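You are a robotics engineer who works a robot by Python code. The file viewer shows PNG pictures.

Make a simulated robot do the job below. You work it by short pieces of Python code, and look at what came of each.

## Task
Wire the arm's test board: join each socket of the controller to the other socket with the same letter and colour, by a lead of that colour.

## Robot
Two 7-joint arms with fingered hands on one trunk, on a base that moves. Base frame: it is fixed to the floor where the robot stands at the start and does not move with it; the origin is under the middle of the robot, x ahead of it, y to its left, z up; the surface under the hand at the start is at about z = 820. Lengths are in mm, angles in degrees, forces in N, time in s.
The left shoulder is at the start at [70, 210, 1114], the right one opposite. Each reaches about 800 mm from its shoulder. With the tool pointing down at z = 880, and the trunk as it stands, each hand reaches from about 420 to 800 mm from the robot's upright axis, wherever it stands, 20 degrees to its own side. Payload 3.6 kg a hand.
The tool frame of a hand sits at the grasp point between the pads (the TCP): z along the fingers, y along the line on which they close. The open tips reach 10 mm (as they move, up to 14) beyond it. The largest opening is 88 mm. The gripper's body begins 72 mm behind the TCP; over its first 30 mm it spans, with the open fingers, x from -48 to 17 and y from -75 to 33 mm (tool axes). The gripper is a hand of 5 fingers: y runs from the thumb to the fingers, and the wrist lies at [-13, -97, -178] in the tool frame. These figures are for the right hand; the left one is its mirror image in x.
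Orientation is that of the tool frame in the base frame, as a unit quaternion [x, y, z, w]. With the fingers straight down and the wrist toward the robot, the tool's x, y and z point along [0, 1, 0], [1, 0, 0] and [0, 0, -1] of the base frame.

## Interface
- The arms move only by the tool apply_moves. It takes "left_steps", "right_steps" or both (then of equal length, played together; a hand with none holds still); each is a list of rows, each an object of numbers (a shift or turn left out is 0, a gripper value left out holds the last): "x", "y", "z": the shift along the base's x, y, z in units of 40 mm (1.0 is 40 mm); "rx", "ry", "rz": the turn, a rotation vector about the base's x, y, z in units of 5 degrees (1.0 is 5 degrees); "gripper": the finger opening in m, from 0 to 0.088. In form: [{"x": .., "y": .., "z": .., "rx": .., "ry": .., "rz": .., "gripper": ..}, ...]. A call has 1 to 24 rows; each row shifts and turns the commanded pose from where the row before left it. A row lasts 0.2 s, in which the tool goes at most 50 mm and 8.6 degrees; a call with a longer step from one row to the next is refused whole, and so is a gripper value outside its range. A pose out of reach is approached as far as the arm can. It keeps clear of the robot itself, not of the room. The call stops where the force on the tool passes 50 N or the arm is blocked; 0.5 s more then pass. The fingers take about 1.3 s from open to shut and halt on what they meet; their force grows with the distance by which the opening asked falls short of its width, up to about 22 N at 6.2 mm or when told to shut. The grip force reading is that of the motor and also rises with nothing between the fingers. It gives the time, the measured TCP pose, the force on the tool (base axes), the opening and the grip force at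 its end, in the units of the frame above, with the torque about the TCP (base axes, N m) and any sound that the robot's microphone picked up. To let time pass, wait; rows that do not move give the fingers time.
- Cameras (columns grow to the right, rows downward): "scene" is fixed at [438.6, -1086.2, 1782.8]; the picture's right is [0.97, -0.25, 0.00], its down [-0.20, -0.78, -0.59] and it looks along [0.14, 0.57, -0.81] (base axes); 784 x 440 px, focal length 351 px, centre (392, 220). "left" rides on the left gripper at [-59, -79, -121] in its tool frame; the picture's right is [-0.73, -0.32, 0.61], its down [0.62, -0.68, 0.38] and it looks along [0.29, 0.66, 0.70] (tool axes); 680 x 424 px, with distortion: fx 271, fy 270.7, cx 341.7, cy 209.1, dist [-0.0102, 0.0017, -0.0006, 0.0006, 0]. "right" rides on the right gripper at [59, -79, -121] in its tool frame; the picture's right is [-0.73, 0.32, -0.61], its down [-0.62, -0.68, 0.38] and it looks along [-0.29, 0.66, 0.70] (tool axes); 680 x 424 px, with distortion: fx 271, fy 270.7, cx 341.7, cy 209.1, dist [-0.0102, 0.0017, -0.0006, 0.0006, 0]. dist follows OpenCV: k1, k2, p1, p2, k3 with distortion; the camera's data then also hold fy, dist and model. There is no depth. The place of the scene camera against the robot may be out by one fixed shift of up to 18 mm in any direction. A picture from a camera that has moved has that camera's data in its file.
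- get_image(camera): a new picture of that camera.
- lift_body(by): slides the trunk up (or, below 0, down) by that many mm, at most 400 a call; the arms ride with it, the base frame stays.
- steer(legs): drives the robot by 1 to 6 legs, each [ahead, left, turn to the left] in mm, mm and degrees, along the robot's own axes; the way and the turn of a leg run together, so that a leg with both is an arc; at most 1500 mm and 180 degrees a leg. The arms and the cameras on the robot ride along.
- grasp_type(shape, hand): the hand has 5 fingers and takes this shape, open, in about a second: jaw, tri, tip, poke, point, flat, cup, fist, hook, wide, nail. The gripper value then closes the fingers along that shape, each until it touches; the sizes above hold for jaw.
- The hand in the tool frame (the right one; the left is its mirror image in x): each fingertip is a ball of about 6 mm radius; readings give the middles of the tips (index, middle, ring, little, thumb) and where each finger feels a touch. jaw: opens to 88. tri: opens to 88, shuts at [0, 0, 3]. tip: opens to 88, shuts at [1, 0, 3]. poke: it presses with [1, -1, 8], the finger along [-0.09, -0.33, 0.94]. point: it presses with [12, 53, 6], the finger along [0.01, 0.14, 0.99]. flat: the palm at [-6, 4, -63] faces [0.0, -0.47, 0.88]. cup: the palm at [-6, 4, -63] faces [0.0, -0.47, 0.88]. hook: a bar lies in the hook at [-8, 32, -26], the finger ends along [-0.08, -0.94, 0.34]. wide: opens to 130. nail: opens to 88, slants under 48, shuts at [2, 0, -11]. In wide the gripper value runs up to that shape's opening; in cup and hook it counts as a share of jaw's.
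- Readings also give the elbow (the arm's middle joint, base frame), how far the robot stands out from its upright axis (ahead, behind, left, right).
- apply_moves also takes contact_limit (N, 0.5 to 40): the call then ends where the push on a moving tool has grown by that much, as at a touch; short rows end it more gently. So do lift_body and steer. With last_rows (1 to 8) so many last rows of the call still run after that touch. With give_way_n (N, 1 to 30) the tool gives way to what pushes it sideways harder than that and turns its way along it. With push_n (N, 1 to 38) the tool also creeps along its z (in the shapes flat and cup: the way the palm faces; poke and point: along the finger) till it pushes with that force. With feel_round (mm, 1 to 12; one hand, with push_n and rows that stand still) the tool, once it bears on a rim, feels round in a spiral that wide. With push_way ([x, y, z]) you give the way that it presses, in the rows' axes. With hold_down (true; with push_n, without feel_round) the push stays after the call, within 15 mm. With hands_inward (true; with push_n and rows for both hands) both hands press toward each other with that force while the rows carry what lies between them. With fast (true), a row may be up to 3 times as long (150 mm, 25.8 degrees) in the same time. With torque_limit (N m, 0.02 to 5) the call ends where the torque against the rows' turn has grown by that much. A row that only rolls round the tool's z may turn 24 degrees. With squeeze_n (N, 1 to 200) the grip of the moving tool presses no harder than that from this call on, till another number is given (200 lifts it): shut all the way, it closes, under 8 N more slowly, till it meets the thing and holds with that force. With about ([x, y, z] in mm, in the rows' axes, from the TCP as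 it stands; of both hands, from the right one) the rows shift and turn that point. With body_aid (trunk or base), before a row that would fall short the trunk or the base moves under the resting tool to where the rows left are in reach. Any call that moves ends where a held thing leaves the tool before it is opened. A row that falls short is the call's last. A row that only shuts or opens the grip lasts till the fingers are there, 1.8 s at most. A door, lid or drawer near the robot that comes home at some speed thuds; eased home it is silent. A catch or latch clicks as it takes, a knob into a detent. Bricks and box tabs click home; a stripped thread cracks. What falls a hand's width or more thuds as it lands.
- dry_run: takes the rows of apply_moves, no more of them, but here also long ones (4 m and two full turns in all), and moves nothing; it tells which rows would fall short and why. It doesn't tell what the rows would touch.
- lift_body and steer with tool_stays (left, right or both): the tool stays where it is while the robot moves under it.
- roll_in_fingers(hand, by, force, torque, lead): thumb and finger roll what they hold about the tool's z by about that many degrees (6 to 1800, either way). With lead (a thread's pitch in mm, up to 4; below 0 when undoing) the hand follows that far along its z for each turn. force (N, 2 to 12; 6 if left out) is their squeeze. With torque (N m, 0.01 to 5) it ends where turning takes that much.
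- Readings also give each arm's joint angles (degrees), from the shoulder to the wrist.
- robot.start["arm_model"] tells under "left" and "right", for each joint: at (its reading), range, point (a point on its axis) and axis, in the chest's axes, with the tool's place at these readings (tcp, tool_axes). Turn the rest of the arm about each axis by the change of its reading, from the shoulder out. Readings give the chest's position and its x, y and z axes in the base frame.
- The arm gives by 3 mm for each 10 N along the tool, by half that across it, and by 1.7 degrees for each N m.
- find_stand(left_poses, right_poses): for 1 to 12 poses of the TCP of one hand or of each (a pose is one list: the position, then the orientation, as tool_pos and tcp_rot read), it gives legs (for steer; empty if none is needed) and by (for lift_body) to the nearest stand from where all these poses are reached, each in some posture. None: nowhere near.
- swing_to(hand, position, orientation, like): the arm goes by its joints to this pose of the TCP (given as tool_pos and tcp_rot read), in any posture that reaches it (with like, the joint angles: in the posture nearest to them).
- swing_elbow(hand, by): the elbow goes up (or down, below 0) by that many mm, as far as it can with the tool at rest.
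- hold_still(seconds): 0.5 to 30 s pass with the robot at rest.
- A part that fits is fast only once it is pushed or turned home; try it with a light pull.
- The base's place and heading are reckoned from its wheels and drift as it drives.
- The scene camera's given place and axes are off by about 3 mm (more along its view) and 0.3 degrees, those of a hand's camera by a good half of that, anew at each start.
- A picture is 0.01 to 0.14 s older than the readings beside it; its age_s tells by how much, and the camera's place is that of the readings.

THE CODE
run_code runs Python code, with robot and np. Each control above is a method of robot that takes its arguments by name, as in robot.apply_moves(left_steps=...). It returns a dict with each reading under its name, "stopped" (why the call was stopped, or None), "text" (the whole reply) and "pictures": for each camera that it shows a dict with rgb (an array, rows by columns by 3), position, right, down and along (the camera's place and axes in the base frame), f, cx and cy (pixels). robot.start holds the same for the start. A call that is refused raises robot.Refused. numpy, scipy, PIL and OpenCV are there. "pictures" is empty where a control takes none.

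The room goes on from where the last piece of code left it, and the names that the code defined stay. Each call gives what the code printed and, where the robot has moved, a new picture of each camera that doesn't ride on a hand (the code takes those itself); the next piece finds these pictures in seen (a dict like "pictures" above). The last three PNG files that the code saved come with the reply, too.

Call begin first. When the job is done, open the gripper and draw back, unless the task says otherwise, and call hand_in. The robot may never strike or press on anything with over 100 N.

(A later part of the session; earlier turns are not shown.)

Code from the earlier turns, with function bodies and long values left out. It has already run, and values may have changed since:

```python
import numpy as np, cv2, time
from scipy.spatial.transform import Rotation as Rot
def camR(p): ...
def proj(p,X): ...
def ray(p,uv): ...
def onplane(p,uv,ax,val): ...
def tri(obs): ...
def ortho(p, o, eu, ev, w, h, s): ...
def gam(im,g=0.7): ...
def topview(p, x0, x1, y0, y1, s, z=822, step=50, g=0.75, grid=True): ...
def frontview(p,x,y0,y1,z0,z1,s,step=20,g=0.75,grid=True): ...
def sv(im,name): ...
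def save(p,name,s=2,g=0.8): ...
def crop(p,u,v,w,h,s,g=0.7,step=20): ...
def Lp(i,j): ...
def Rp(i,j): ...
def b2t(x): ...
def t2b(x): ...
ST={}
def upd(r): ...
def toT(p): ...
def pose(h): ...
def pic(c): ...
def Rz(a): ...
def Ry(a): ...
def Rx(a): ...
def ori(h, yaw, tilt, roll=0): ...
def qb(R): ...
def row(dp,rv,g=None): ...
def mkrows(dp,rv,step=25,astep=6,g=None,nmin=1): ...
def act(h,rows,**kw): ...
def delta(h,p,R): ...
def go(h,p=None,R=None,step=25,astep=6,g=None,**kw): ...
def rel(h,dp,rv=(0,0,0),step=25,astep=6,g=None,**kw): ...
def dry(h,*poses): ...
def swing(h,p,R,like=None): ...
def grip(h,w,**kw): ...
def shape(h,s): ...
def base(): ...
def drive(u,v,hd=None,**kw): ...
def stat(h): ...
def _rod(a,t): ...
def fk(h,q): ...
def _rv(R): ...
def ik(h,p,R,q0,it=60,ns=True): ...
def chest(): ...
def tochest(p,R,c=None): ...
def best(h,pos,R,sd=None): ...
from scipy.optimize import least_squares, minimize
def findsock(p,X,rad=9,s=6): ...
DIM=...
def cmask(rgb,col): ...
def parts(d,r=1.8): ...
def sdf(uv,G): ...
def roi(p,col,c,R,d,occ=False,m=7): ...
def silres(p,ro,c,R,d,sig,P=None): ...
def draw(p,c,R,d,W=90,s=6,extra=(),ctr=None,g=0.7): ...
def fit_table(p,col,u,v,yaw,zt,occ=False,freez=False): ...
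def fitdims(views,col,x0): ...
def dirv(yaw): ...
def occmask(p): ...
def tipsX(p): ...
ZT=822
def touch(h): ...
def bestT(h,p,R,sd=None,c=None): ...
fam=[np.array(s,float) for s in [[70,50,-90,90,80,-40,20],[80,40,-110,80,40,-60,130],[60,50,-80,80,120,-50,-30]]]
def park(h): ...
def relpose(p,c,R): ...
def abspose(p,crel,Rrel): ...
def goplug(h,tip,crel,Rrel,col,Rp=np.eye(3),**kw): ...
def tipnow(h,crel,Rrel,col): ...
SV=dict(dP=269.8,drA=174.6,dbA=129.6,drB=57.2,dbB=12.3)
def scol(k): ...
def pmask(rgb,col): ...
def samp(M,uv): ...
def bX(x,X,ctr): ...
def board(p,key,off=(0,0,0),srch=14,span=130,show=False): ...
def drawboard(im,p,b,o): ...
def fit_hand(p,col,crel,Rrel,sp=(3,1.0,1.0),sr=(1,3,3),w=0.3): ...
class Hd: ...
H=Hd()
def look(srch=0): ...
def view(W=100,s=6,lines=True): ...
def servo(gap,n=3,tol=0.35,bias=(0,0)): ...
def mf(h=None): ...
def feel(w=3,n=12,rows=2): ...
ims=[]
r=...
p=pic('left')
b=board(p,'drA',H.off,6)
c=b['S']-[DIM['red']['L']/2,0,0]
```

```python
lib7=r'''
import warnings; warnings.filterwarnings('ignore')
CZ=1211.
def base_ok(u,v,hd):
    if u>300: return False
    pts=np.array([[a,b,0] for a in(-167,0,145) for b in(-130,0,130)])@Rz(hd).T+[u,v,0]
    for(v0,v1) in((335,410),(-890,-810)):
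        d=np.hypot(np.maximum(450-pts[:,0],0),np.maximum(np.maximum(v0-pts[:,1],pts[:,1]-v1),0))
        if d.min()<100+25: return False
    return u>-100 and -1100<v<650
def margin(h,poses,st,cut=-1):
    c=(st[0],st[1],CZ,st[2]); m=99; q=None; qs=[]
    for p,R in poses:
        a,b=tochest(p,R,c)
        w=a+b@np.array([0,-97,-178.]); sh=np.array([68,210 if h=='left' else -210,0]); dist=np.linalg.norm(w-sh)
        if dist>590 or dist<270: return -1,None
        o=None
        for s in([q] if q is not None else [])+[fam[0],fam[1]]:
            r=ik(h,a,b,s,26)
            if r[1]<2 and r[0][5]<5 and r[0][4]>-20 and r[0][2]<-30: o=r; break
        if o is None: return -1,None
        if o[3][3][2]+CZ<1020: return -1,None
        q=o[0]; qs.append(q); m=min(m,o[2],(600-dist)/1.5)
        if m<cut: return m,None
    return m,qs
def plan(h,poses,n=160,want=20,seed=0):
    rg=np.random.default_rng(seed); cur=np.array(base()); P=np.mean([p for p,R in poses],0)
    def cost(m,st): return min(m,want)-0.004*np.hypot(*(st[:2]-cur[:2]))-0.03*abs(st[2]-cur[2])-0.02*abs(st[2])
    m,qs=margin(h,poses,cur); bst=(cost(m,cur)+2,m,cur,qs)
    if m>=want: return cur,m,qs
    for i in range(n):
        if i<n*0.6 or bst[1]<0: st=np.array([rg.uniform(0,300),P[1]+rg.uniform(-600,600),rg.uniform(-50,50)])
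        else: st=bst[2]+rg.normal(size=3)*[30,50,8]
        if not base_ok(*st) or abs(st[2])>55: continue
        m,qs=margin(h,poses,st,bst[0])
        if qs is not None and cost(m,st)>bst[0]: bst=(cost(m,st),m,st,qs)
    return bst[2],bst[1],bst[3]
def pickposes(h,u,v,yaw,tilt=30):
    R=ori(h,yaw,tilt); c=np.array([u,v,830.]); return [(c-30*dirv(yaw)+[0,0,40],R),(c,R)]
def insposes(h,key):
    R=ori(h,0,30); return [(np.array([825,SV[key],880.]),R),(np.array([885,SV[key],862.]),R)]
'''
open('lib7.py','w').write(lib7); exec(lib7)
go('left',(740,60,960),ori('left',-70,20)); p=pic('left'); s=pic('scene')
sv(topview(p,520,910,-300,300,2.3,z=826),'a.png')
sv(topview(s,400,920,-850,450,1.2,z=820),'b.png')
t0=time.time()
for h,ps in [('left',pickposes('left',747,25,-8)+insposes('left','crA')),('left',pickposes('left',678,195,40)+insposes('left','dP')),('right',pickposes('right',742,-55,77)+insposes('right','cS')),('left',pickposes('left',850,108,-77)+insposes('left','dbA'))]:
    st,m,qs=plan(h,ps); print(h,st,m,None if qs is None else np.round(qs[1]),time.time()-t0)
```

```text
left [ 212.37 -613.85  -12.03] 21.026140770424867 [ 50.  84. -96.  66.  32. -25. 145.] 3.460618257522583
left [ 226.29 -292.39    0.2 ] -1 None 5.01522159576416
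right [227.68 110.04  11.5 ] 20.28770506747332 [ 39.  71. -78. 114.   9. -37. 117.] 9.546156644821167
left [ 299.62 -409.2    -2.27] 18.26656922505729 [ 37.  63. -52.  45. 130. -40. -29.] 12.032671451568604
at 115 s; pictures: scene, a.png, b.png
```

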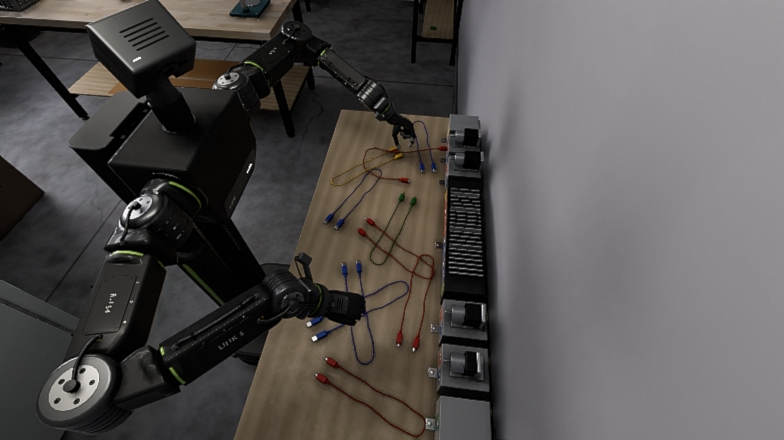

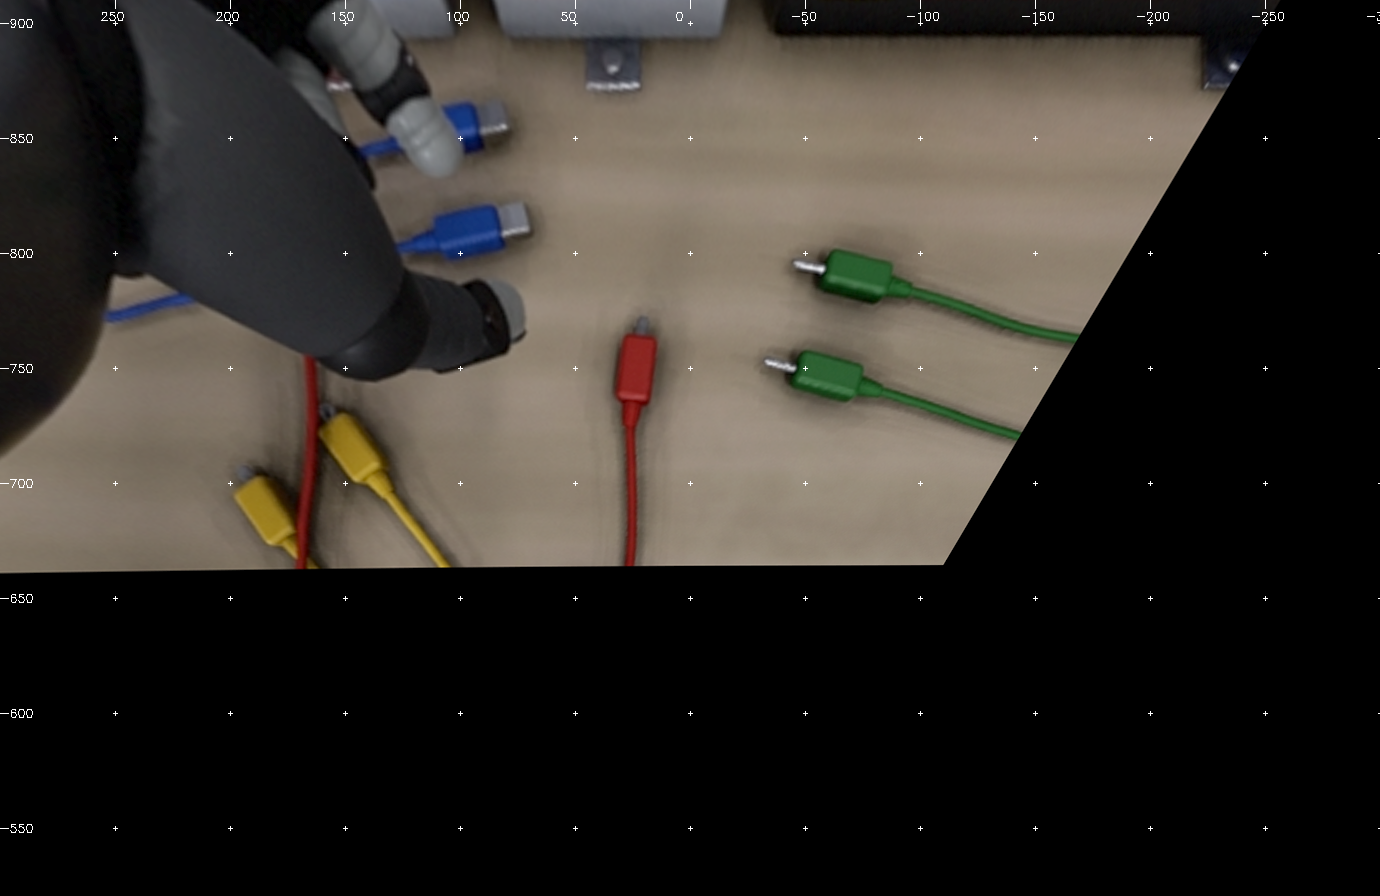

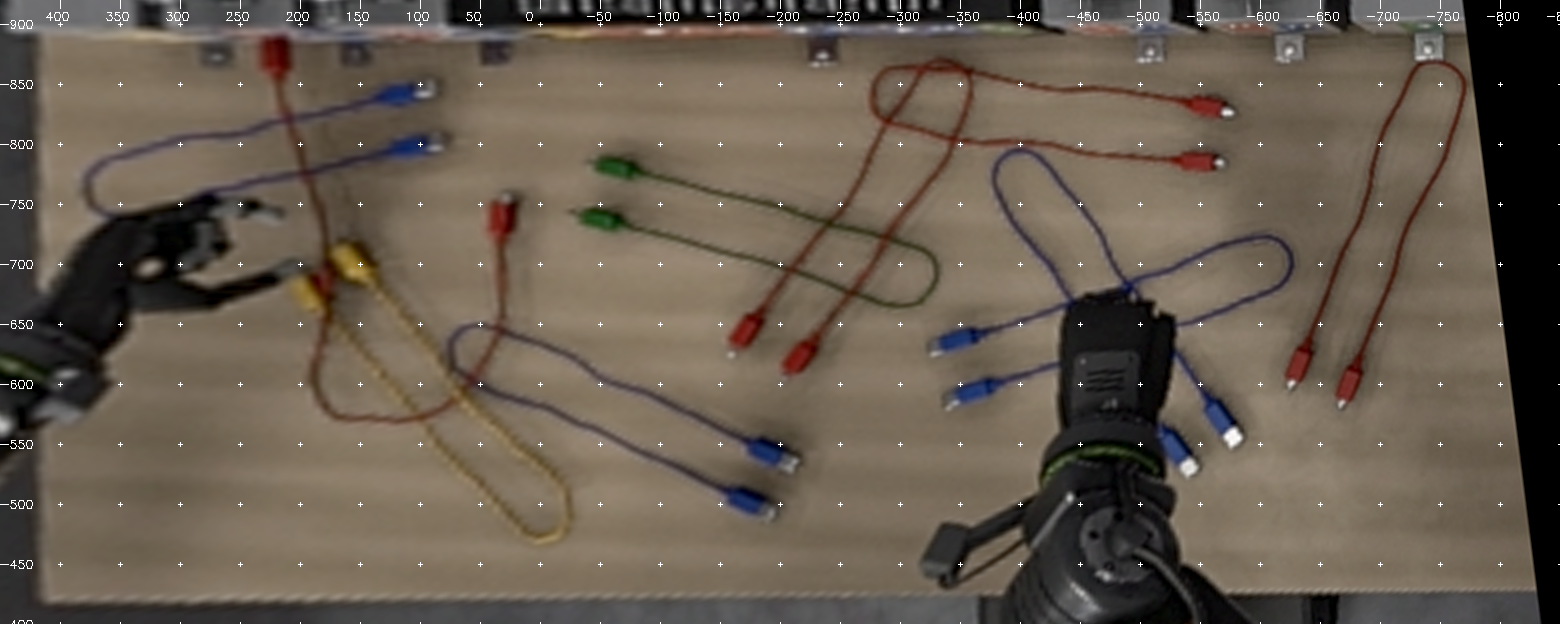

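```python
lib8=r'''
def moveto(st):
    u0,v0,h0=base(); u,v,hd=st
    mid=None
    # go by a line farther from the table if the straight way is near a table foot
    ok=all(base_ok(u0+(u-u0)*t,v0+(v-v0)*t,h0) for t in np.linspace(0.1,1,8)) and all(base_ok(u,v,h0+(hd-h0)*t) for t in np.linspace(0,1,6))
    if ok: drive(u,v,hd)
    else:
        ok=all(base_ok(u0,v0,h0+(hd-h0)*t) for t in np.linspace(0.2,1,6)) and all(base_ok(u0+(u-u0)*t,v0+(v-v0)*t,hd) for t in np.linspace(0.1,1,8))
        if ok: drive(u0,v0,hd); drive(u,v)
        else: drive(min(u0,110),v0); drive(min(u0,110),v,hd); drive(u,v)
    print('  base',np.round(base(),1))
def drychk(h,*poses):
    r=dry(h,*poses); ok='every row is in reach' in r['text']
    if not ok: print('  DRY:',r['text'].split('\n')[0])
    return ok
def hover(h,col,u,v,yaw,tilt=30,back=32,up=40):
    H.h=h;H.col=col;H.tilt=tilt; d=DIM[col]
    R=ori(h,yaw,tilt); t=np.array([u,v,830.])-back*dirv(yaw)+[0,0,up]
    p0,R0=pose(h); way=[(np.r_[t[:2],max(t[2],min(p0[2],930))],R),(t,R)]
    if not drychk(h,*way): return False
    for w in way: go(h,*w,g=d['W']+12,step=30,astep=8)
    p=pic(h); H.p=p; H.c,H.yaw,e=fit_table(p,col,u,v,yaw,ZT,occmask(p)); print('  plug',H.c,'yaw %.1f e %.2f'%(H.yaw,e)); stat(h)
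    H.im=draw(p,H.c,Rz(H.yaw),d,200,4,tipsX(p)); return True
def refit(u,v,yaw):
    p=H.p; H.c,H.yaw,e=fit_table(p,H.col,u,v,yaw,ZT,occmask(p)); print('  plug',H.c,'yaw %.1f e %.2f'%(H.yaw,e))
    H.im=draw(p,H.c,Rz(H.yaw),DIM[H.col],200,4,tipsX(p))
def descend(back=2.0,w=None):
    h=H.h; d=DIM[H.col]; R=ori(h,H.yaw,H.tilt); pg=H.c-back*dirv(H.yaw); pg[2]=ZT+7
    go(h,pg+[0,0,26],R,g=w,step=15); go(h,pg+[0,0,13],R,step=7,contact_limit=5)
    r=upd(robot.apply_moves(**{h+'_steps':mkrows((0,0,-18),(0,0,0),1.5)},contact_limit=3))
    p=pic(h); H.p=p; T=p['tp']+p['tips']@p['tR'].T
    zt=min(T[0,2],T[4,2])-6.8
    c,y,e=fit_table(p,H.col,H.c[0],H.c[1],H.yaw,ZT if abs(zt-ZT)>2.5 else (ZT+zt)/2,occmask(p))
    m=(T[0]+T[4])/2; o=Rz(-y)@(c-m)
    print('  down: touch',bool(r['stopped']),'tips z %.1f %.1f'%(T[0,2],T[4,2]),'plug-pinch',o,'dyaw %.1f e %.2f'%(y-H.yaw,e))
    H.c2,H.yaw2,H.o,H.zt=c,y,o,zt
    H.im2=draw(p,c,Rz(y),d,110,5,tipsX(p))
    return bool(r['stopped']) and abs(zt-ZT)<3.5 and abs(o[1])<3.5 and abs(o[0])<4
def close(lift=45):
    h=H.h; d=DIM[H.col]; p=H.p
    grip(h,0); t=ST.get(h+'_touch'); print('  shut: w',ST[h+'_gripper_width'],'ff',ST[h+'_finger_force'],t)
    c=H.c2.copy(); c[2]=H.zt+d['H']/2
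    crel,Rrel=relpose(p,c,Rz(H.yaw2)); crel[1]=0
    rel(h,(0,0,lift),step=8)
    p=pic(h); H.p=p; (H.crel,H.Rrel),x=fit_hand(p,H.col,crel,Rrel); H.crel0,H.Rrel0=crel,Rrel
    print('  held: w',ST[h+'_gripper_width'],ST.get(h+'_touch'),'fit',x,'crel',H.crel)
    H.im3=draw(p,*abspose(p,H.crel,H.Rrel),d,110,5,tipsX(p))
'''
open('lib8.py','w').write(lib8); exec(lib8)
park('left'); park('right')
ps=pickposes('right',745,-58,77)+insposes('right','cS')
for st in [(150,60,30),(200,40,15),(228,60,10),(250,30,0)]: print(st,base_ok(*st),margin('right',ps,st)[0])
moveto((228,60,10))
hover('right','green',745,-58,77); sv(H.im,'a.png'); save(H.p,'b.png',1.5)
```

```text
(150, 60, 30) True 21.365399669932458
(200, 40, 15) True 11.690404786111586
(228, 60, 10) True 11.463814397550323
(250, 30, 0) True 4.39009571330709
  base [223.7  52.7  10.2]
  plug [742.76 -59.68 828.25] yaw 75.6 e 0.18
right p [737.35 -89.1  870.8 ] yaw 77.0 tilt 30.3 F [-0.31  0.52  0.5 ] w 22.9 ff 0.1 q [72.7, 69.6, -110.3, 120.2, 10.0, -41.1, 127.1] elb [ 501.7  -390.57 1164.6 ]
at 123 s; pictures: scene, a.png, b.png
```

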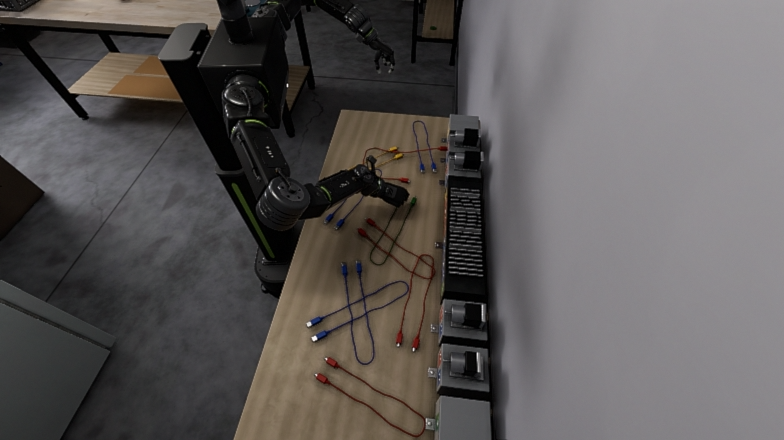

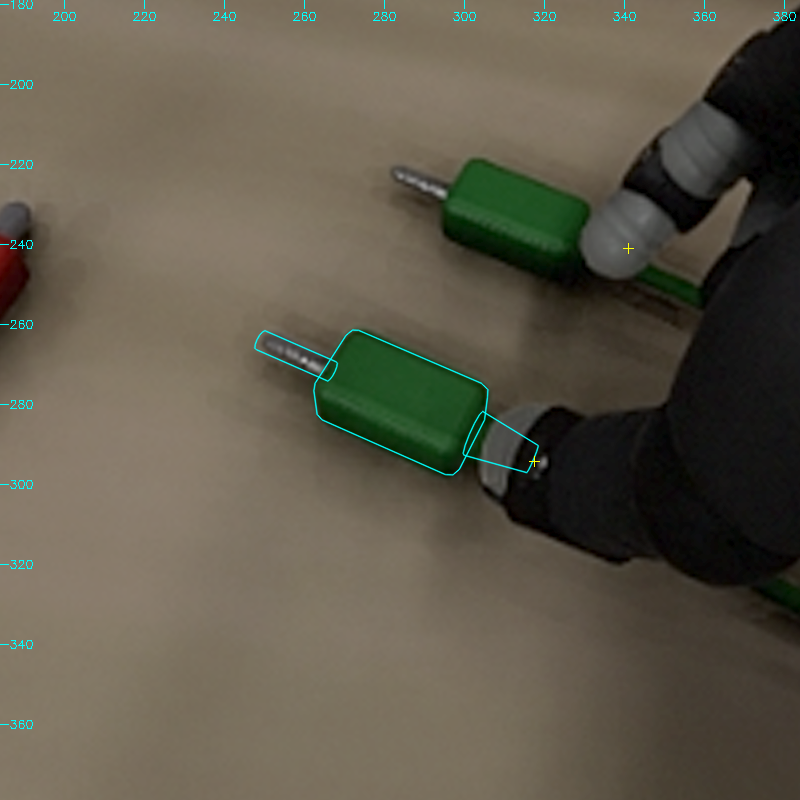

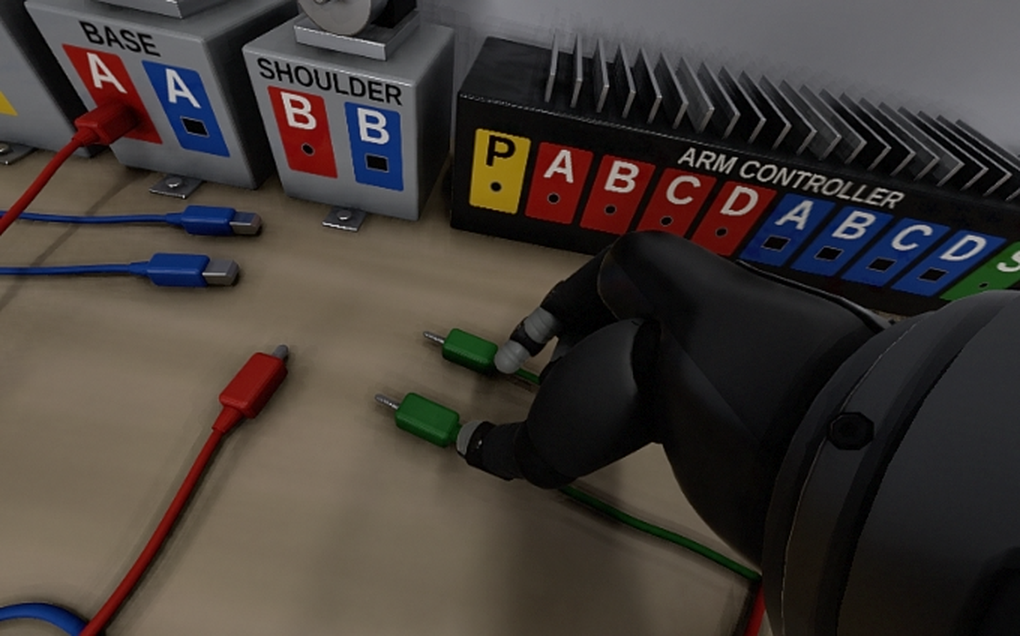

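```python
print(board(H.p,'crA')['x'])
if descend():
    close(); sv(np.hstack([H.im2,H.im3]),'a.png')
else: sv(H.im2,'a.png')
```

```text
[-1.73 -1.31 -3.86 -0.16  0.32 -0.09 -0.09]
  down: touch True tips z 826.8 827.6 plug-pinch [ 3.15 -0.28  0.06] dyaw 4.5 e 0.23
  shut: w 10.5 ff 10.2 [[2.3, 7.6, 2.7], None, None, None, [0.3, -8.1, 1.9]]
  held: w 10.3 [[2.0, 6.5, 3.0], None, None, None, [1.8, -7.9, 2.2]] fit [-0.95 -1.34  0.97  0.06 -0.71 -0.9 ] crel [1.84 1.42 4.83]
at 131 s; pictures: scene, a.png
```

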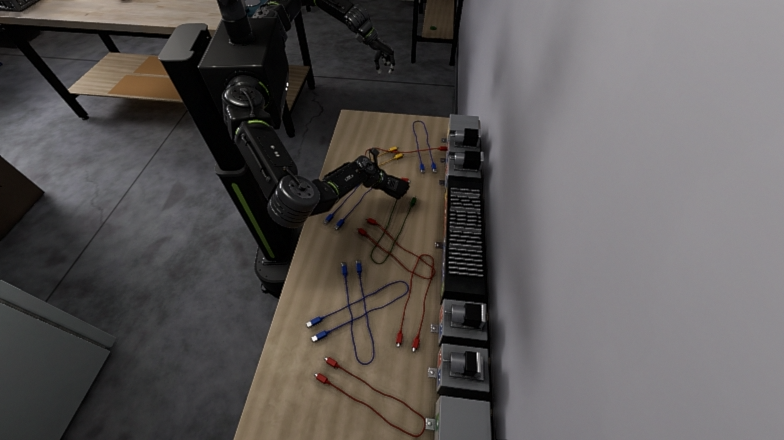

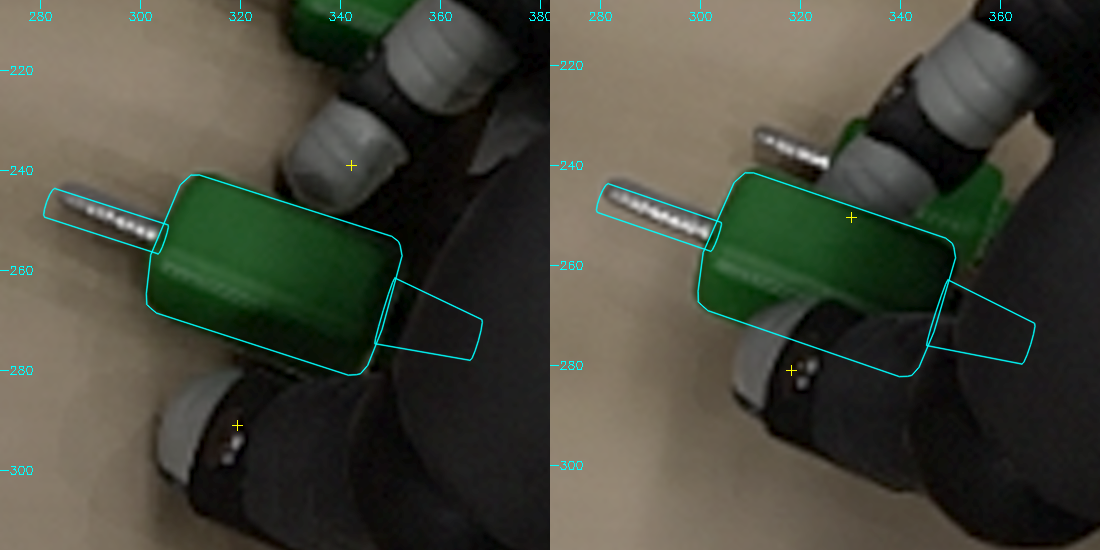

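```python
lib9=r'''
DZ={'left':-0.5,'right':-1.9}
def fit_hand(p,col,crel,Rrel,sp=(3,2.0,0.6),sr=(1,2,2.5),w=0.3,wp=0.35):
    d=DIM[col]; P=parts(d); c0,R0=abspose(p,crel,Rrel); occ=occmask(p); x=np.zeros(6)
    un=lambda x:(c0+R0@x[:3],R0@Rot.from_rotvec(np.radians(x[3:])).as_matrix())
    a=p['rgb'].astype(float)+3; t=(a[...,0]-a[...,2])/a.sum(2)
    for sig,m in((1.2,9),(0.6,5),(0.5,4)):
        c,R=un(x); ro=roi(p,col,c,R,d,occ,m)
        uvp=proj(p,P[3]@R.T+c); uvb=proj(p,P[0]@R.T+c)
        lo=np.floor(uvp.min(0)-9).astype(int); hi=np.ceil(uvp.max(0)+9).astype(int)
        I,J=np.meshgrid(np.arange(lo[0],hi[0]),np.arange(lo[1],hi[1])); G=np.c_[I.ravel(),J.ravel()]
        sp_=sdf(uvp,G.astype(float)); sb=sdf(uvb,G.astype(float)); tt=t[G[:,1],G[:,0]]
        tb=np.median(tt[(sp_>3)&(sb>4)]); k=(sp_<m)&(sb>2.5)&(tt<tb+0.04)&(tt>-0.08)
        Gp=G[k].astype(float); Mp=np.clip((tb*0.85-tt[k])/(tb*0.5),0,1); w2=wp if tb>0.035 and m<9 else 0
        def f(x):
            c,R=un(x); pr=1/(1+np.exp(np.clip(sdf(proj(p,P[3]@R.T+c),Gp)/sig,-30,30)))
            return np.r_[silres(p,ro,c,R,d,sig,P)*w,(pr-Mp)*w2,x/np.r_[sp,sr]]
        s=least_squares(f,x,max_nfev=25); x=s.x
    return relpose(p,*un(x)),x
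def rehand(**kw):
    p=pic(H.h); H.p=p; (H.crel,H.Rrel),x=fit_hand(p,H.col,H.crel,H.Rrel,**kw); print('  in-hand change',x,'w',ST[H.h+'_gripper_width'])
    H.im3=draw(p,*abspose(p,H.crel,H.Rrel),DIM[H.col],110,5); return x
def close(lift=45):
    h=H.h; d=DIM[H.col]; p=H.p
    grip(h,0); t=ST.get(h+'_touch'); print('  shut: w',ST[h+'_gripper_width'],'ff',ST[h+'_finger_force'],t)
    c=H.c2.copy(); c[2]=H.zt+DZ[h]+d['H']/2
    crel,Rrel=relpose(p,c,Rz(H.yaw)); crel[1]=0.8
    rel(h,(0,0,lift),step=8)
    H.crel,H.Rrel=crel,Rrel; H.crel0,H.Rrel0=crel,Rrel
    rehand(); print('  crel',H.crel)
def plugpose(tip,yaw=0):
    d=DIM[H.col]; Rp=Rz(yaw); R=Rp@H.Rrel.T; c=np.asarray(tip,float)-Rp[:,0]*(d['L']/2+d['pl']); return c-R@H.crel,R
def carry(key,z=905,via=None):
    H.key=key; h=H.h; p0,R0=pose(h)
    way=[(np.r_[p0[:2],max(z,p0[2])],R0)]+[plugpose(t,y) for t,y in(via or [])]+[plugpose((835,SV[key],z),0),plugpose((850,SV[key],872),0)]
    if not drychk(h,*way): return False
    for w in way:
        r=go(h,*w,step=15,astep=5,contact_limit=6)
        if r['stopped']: stat(h); return False
    H.off=np.array([-2.,0,DZ[h]-1]); stat(h); look(14); return True
'''
open('lib9.py','w').write(lib9); exec(lib9)
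p=H.p
Rr=H.Rrel0@Rz(-4.5); cr=H.crel0+H.Rrel0@np.array([0,0,-1.9])
H.crel,H.Rrel=cr,Rr; rehand(); i1=H.im3; print(H.crel)
ok=carry('cS')
if ok:
    rehand(); sv(np.hstack([i1,H.im3]),'a.png'); p=look(); im,o=crop(p,260,220,300,240,3.5); drawboard(im,p,H.b,o); sv(im,'b.png')
```

```text
in-hand change [-0.35 -3.23  0.24  0.07  0.06  0.42] w 10.3
[0.96 3.23 7.36]
right p [ 817.87 -406.93  880.2 ] yaw 0.1 tilt 29.9 F [ 0.47  0.72 -1.  ] w 10.4 ff 9.6 q [70.3, 74.5, -100.6, 90.8, 31.8, -67.0, 153.0] elb [ 476.51 -404.41 1175.9 ]
  look: tip-socket [-45.36   1.12  15.05] ang [-0.45 -0.55  0.02] S [ 895.22 -411.23  859.39] n 167 rms 0.16
  in-hand change [ 1.45  1.44 -0.09  0.01 -1.84 -4.25] w 10.4
  look: tip-socket [-43.91   0.57  15.84] ang [-0.4  -2.42 -4.2 ] S [ 895.13 -411.26  859.41] n 169 rms 0.16
at 151 s; pictures: scene, a.png, b.png
```

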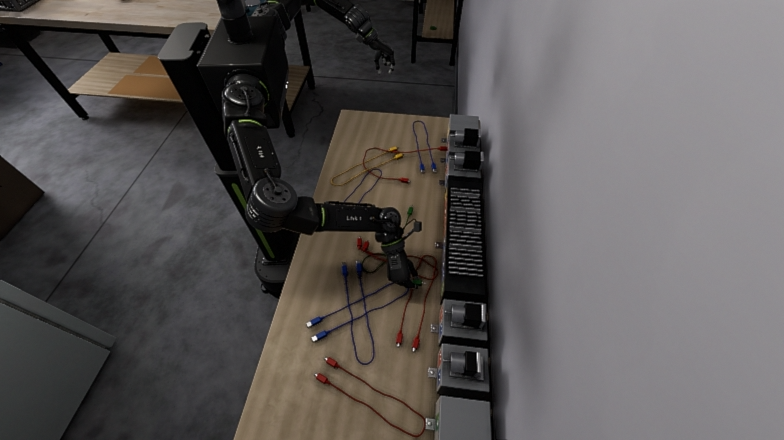

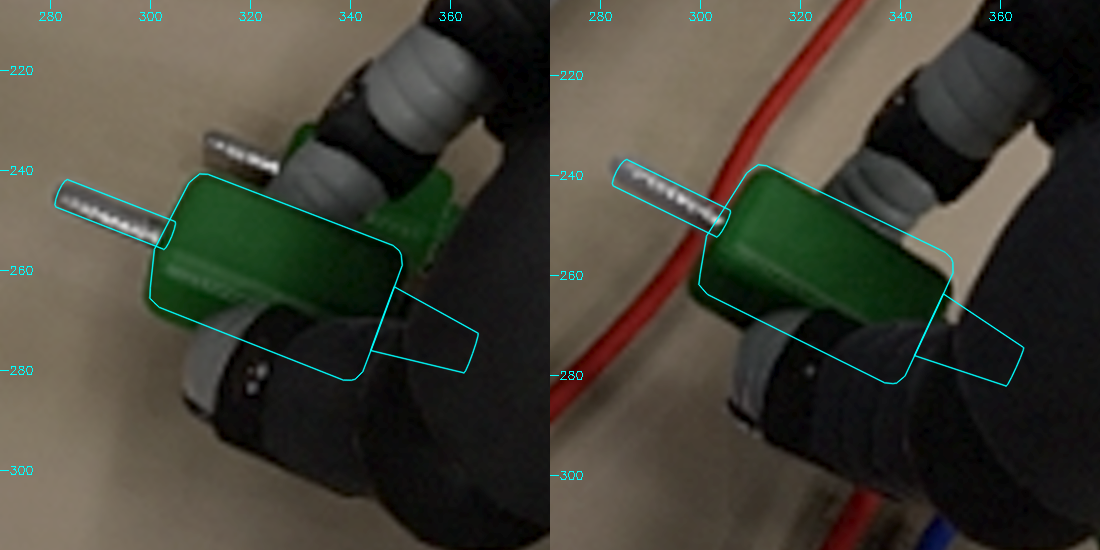

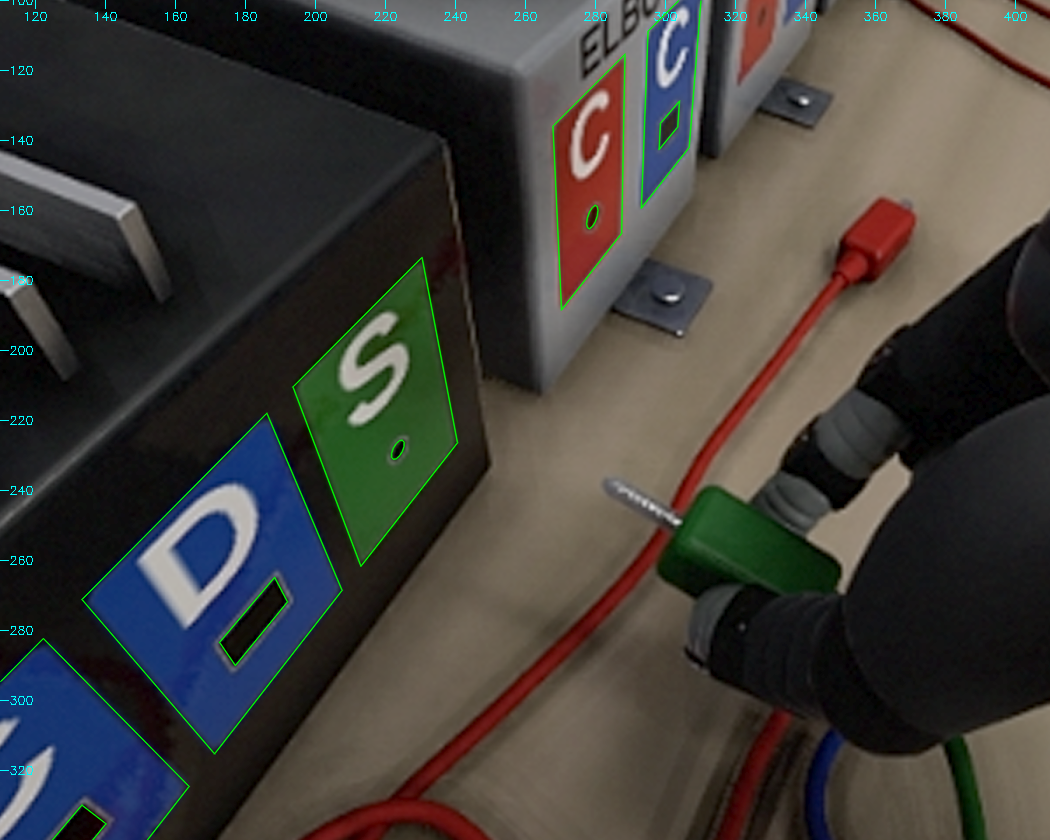

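```python
DIM['green'].update(L=26.5,W=13.8,H=13.8)
(cr1,Rr1),x=fit_hand(p_:=H.p,'green',cr,Rr,sr=(3,25,3)); print(x); (cr1,Rr1),x2=fit_hand(H.p,'green',cr1,Rr1,sp=(3,2,1),sr=(3,25,3)); print(x2)
i1=draw(H.p,*abspose(H.p,cr1,Rr1),DIM['green'],90,8)
(cr2,Rr2),x=fit_hand(H.p,'green',cr,Rr,sr=(3,2,25)); print(x)
i2=draw(H.p,*abspose(H.p,cr2,Rr2),DIM['green'],90,8)
sv(np.hstack([i1,i2]),'a.png')
r=grip('right',0); print(ST['right_finger_force'],ST['right_touch'],ST['right_fingertips'])
r=grip('right',0,squeeze_n=200); print(ST['right_finger_force'],ST['right_touch'])
s=pic('scene'); sv(crop(s,400,270,120,120,7,g=0.6)[0],'b.png')
```

```text
[  1.04  -0.13   0.02  -0.08 -17.6   -0.62]
[ 0.04  0.04  0.02 -0.16  0.11 -0.2 ]
[  1.03  -0.01   0.05   0.09  -0.59 -10.55]
9.5 [[1.9, 6.5, 3.3], None, None, None, [2.2, -8.9, 2.7]] [[1.3, 9.4, 3.2], [-7.7, -1.4, -49.6], [-20.9, -2.5, -55.2], [-30.9, -5.7, -59.1], [2.4, -12.6, 3.3]]
10.3 [[1.9, 5.6, 3.0], None, None, None, [2.1, -8.8, 3.2]]
at 152 s; pictures: scene, a.png, b.png
```

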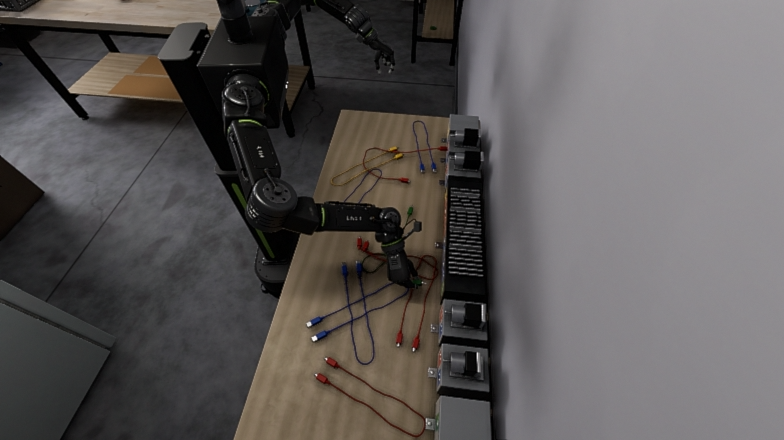

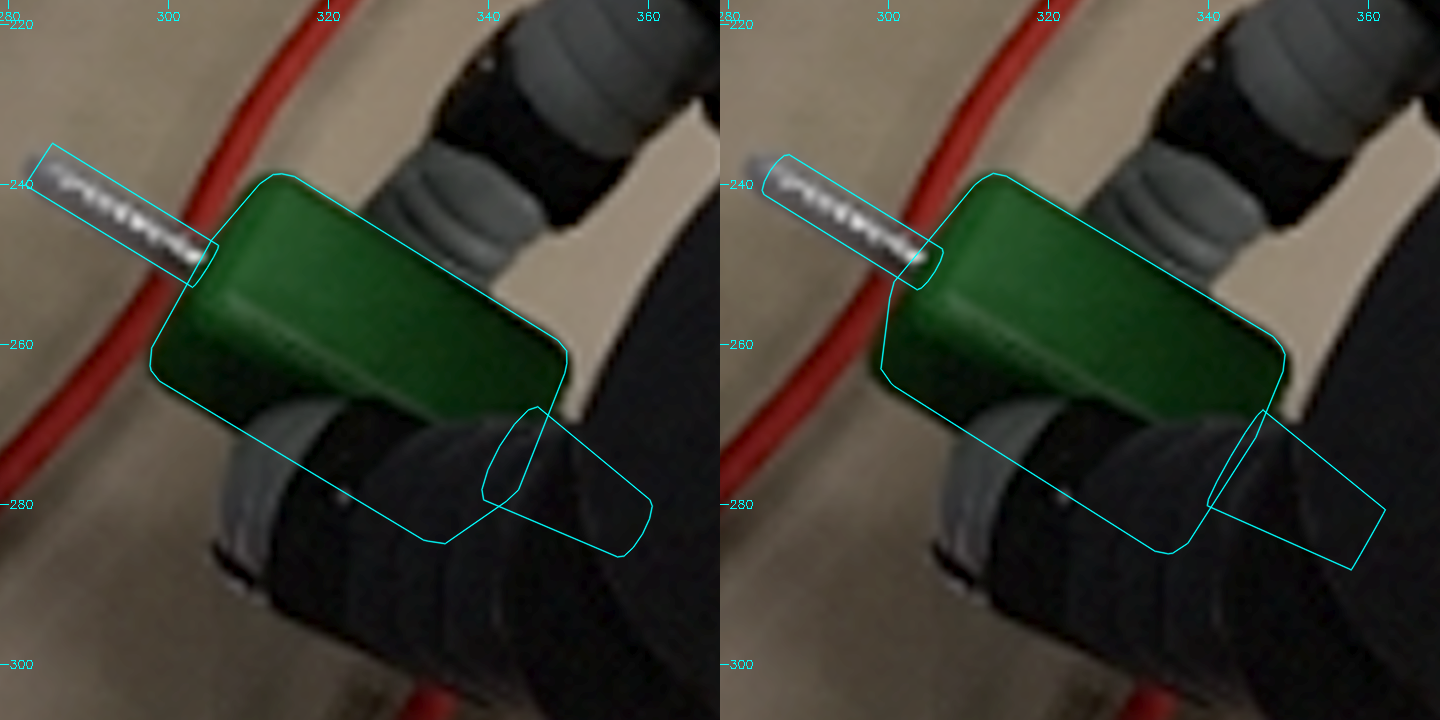

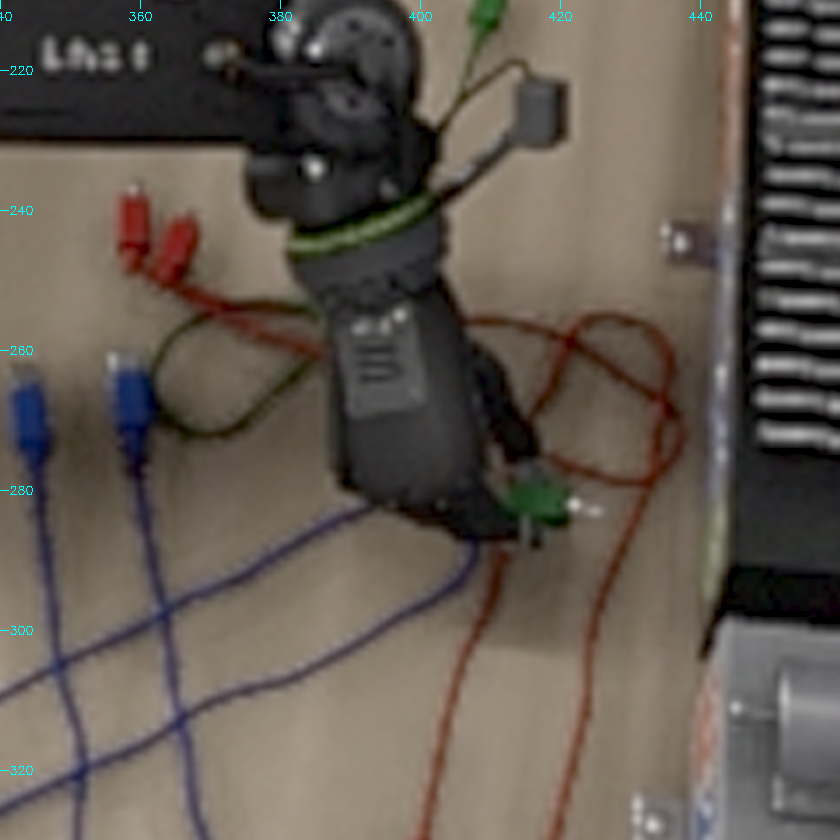

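```python
p=pic('right'); ss=[pic('scene') for i in range(4)]; s=dict(ss[0]); s['rgb']=np.mean([a['rgb'] for a in ss],0).astype(np.uint8)
ims=[]
for (a,b) in((cr1,Rr1),(cr2,Rr2)):
    c,R=abspose(p,a,b); print(R[:,0])
    # slide to the green blob
    uv=proj(s,c); M=cmask(s['rgb'],'green'); J,I=np.mgrid[272:292,405:430]; w=M[272:292,405:430]**2; g=np.array([(I*w).sum(),(J*w).sum()])/w.sum()
    s2=dict(s,cx=s['cx']+g[0]-uv[0],cy=s['cy']+g[1]-uv[1])
    ims.append(draw(s2,c,R,DIM['green'],36,14,g=0.6))
ims.append(crop(s,*proj(s2,c),36,36,14,g=0.6)[0])
sv(np.hstack(ims),'a.png')
```

```text
[ 0.95 -0.01  0.31]
[ 0.98 -0.19  0.02]
at 152 s; pictures: a.png
```

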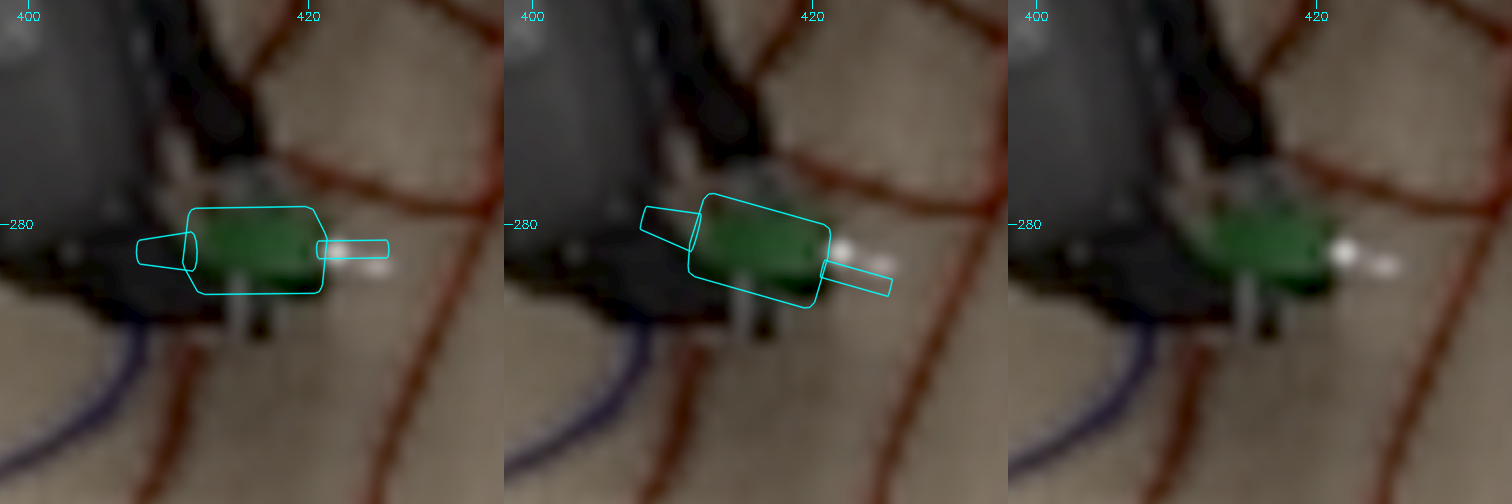

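```python
p=pic('right')
for st_ in((cr1,Rr1),(cr2,Rr2)):
    a,b=st_
    for i in range(2): (a,b),x=fit_hand(p,'green',a,b,sp=(3,2,0.6),sr=(3,15,15))
    print(abspose(p,a,b)[1][:,0],a)
tp=(770,-130,880); R=ori('left',-140,10)
print(margin('left',[(np.array(tp,float),R)],base()))
if drychk('left',((700,50,980),ori('left',-120,10)),(tp,R)):
    go('left',(700,50,980),ori('left',-120,10),g=10); go('left',tp,R); stat('left')
    q=pic('left'); save(q,'b.png',1.5)
p=pic('right'); (a,b),x=fit_hand(p,'green',a,b,sp=(3,2,0.6),sr=(3,15,15)); print(x)
sv(np.hstack([draw(p,*abspose(p,a,b),DIM['green'],90,7),draw(q,*abspose(p,a,b),DIM['green'],63,10)]),'a.png')
```

```text
[ 0.97 -0.05  0.25] [ 2.3  -0.06  8.23]
[ 0.97 -0.07  0.21] [ 2.29 -0.05  8.25]
(-1, None)
  DRY: left hand would fall short: row 2 (row 2: joint 2 at its end (1 is at the shoulder); short by 7.0 mm and 1.0 degrees; the last pose is in reach with the trunk moved by -50.0 mm; with body_aid the robot looks for a place from which the rows are in reach)
[ 0.05 -0.03  0.02  0.01 -0.88  0.59]
at 152 s; pictures: scene, a.png
```

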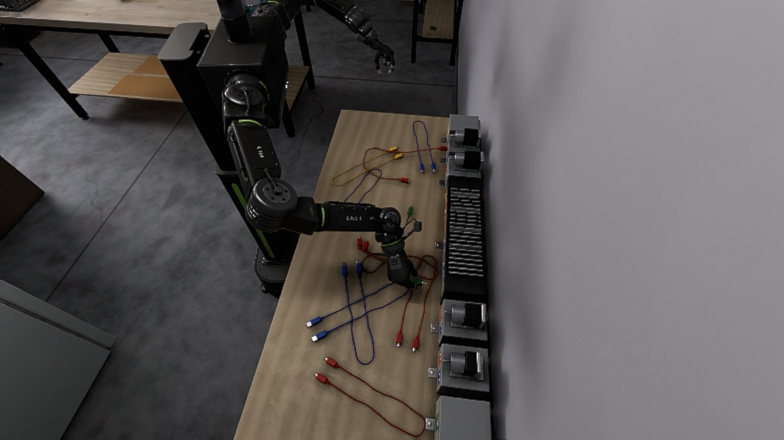

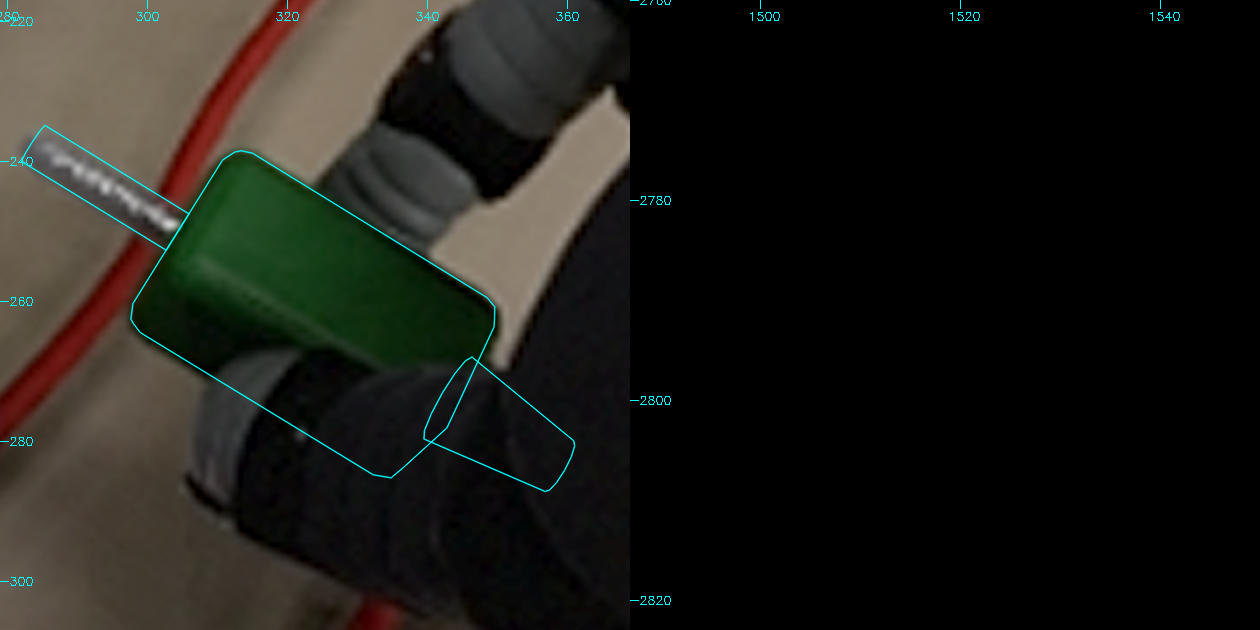

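```python
tp=(760,-110,890); R=ori('left',-140,10)
if drychk('left',((700,50,980),ori('left',-120,10)),(tp,R)):
    go('left',(700,50,980),ori('left',-120,10),g=10); go('left',tp,R); stat('left')
    q=pic('left'); save(q,'b.png',1.5)
    p=pic('right'); (a,b),x=fit_hand(p,'green',a,b,sp=(3,2,0.6),sr=(3,15,15)); print(x)
    c,R=abspose(p,a,b); print(R[:,0])
    sv(np.hstack([draw(q,c,R,DIM['green'],50,12,g=0.6),crop(q,*proj(q,c),50,50,12,g=0.6)[0]]),'a.png')
```

```text
left p [ 759.53 -109.52  892.3 ] yaw -140.0 tilt 10.2 F [-0.48  0.13 -0.4 ] w 9.2 ff 0.0 q [72.6, -15.6, -94.2, 49.0, 82.9, -41.9, 6.6] elb [ 547.78  215.1  1125.8 ]
[-0.88  0.13 -0.02 -0.26 -0.34 -1.42]
[ 0.97 -0.09  0.23]
at 160 s; pictures: scene, b.png, a.png
```

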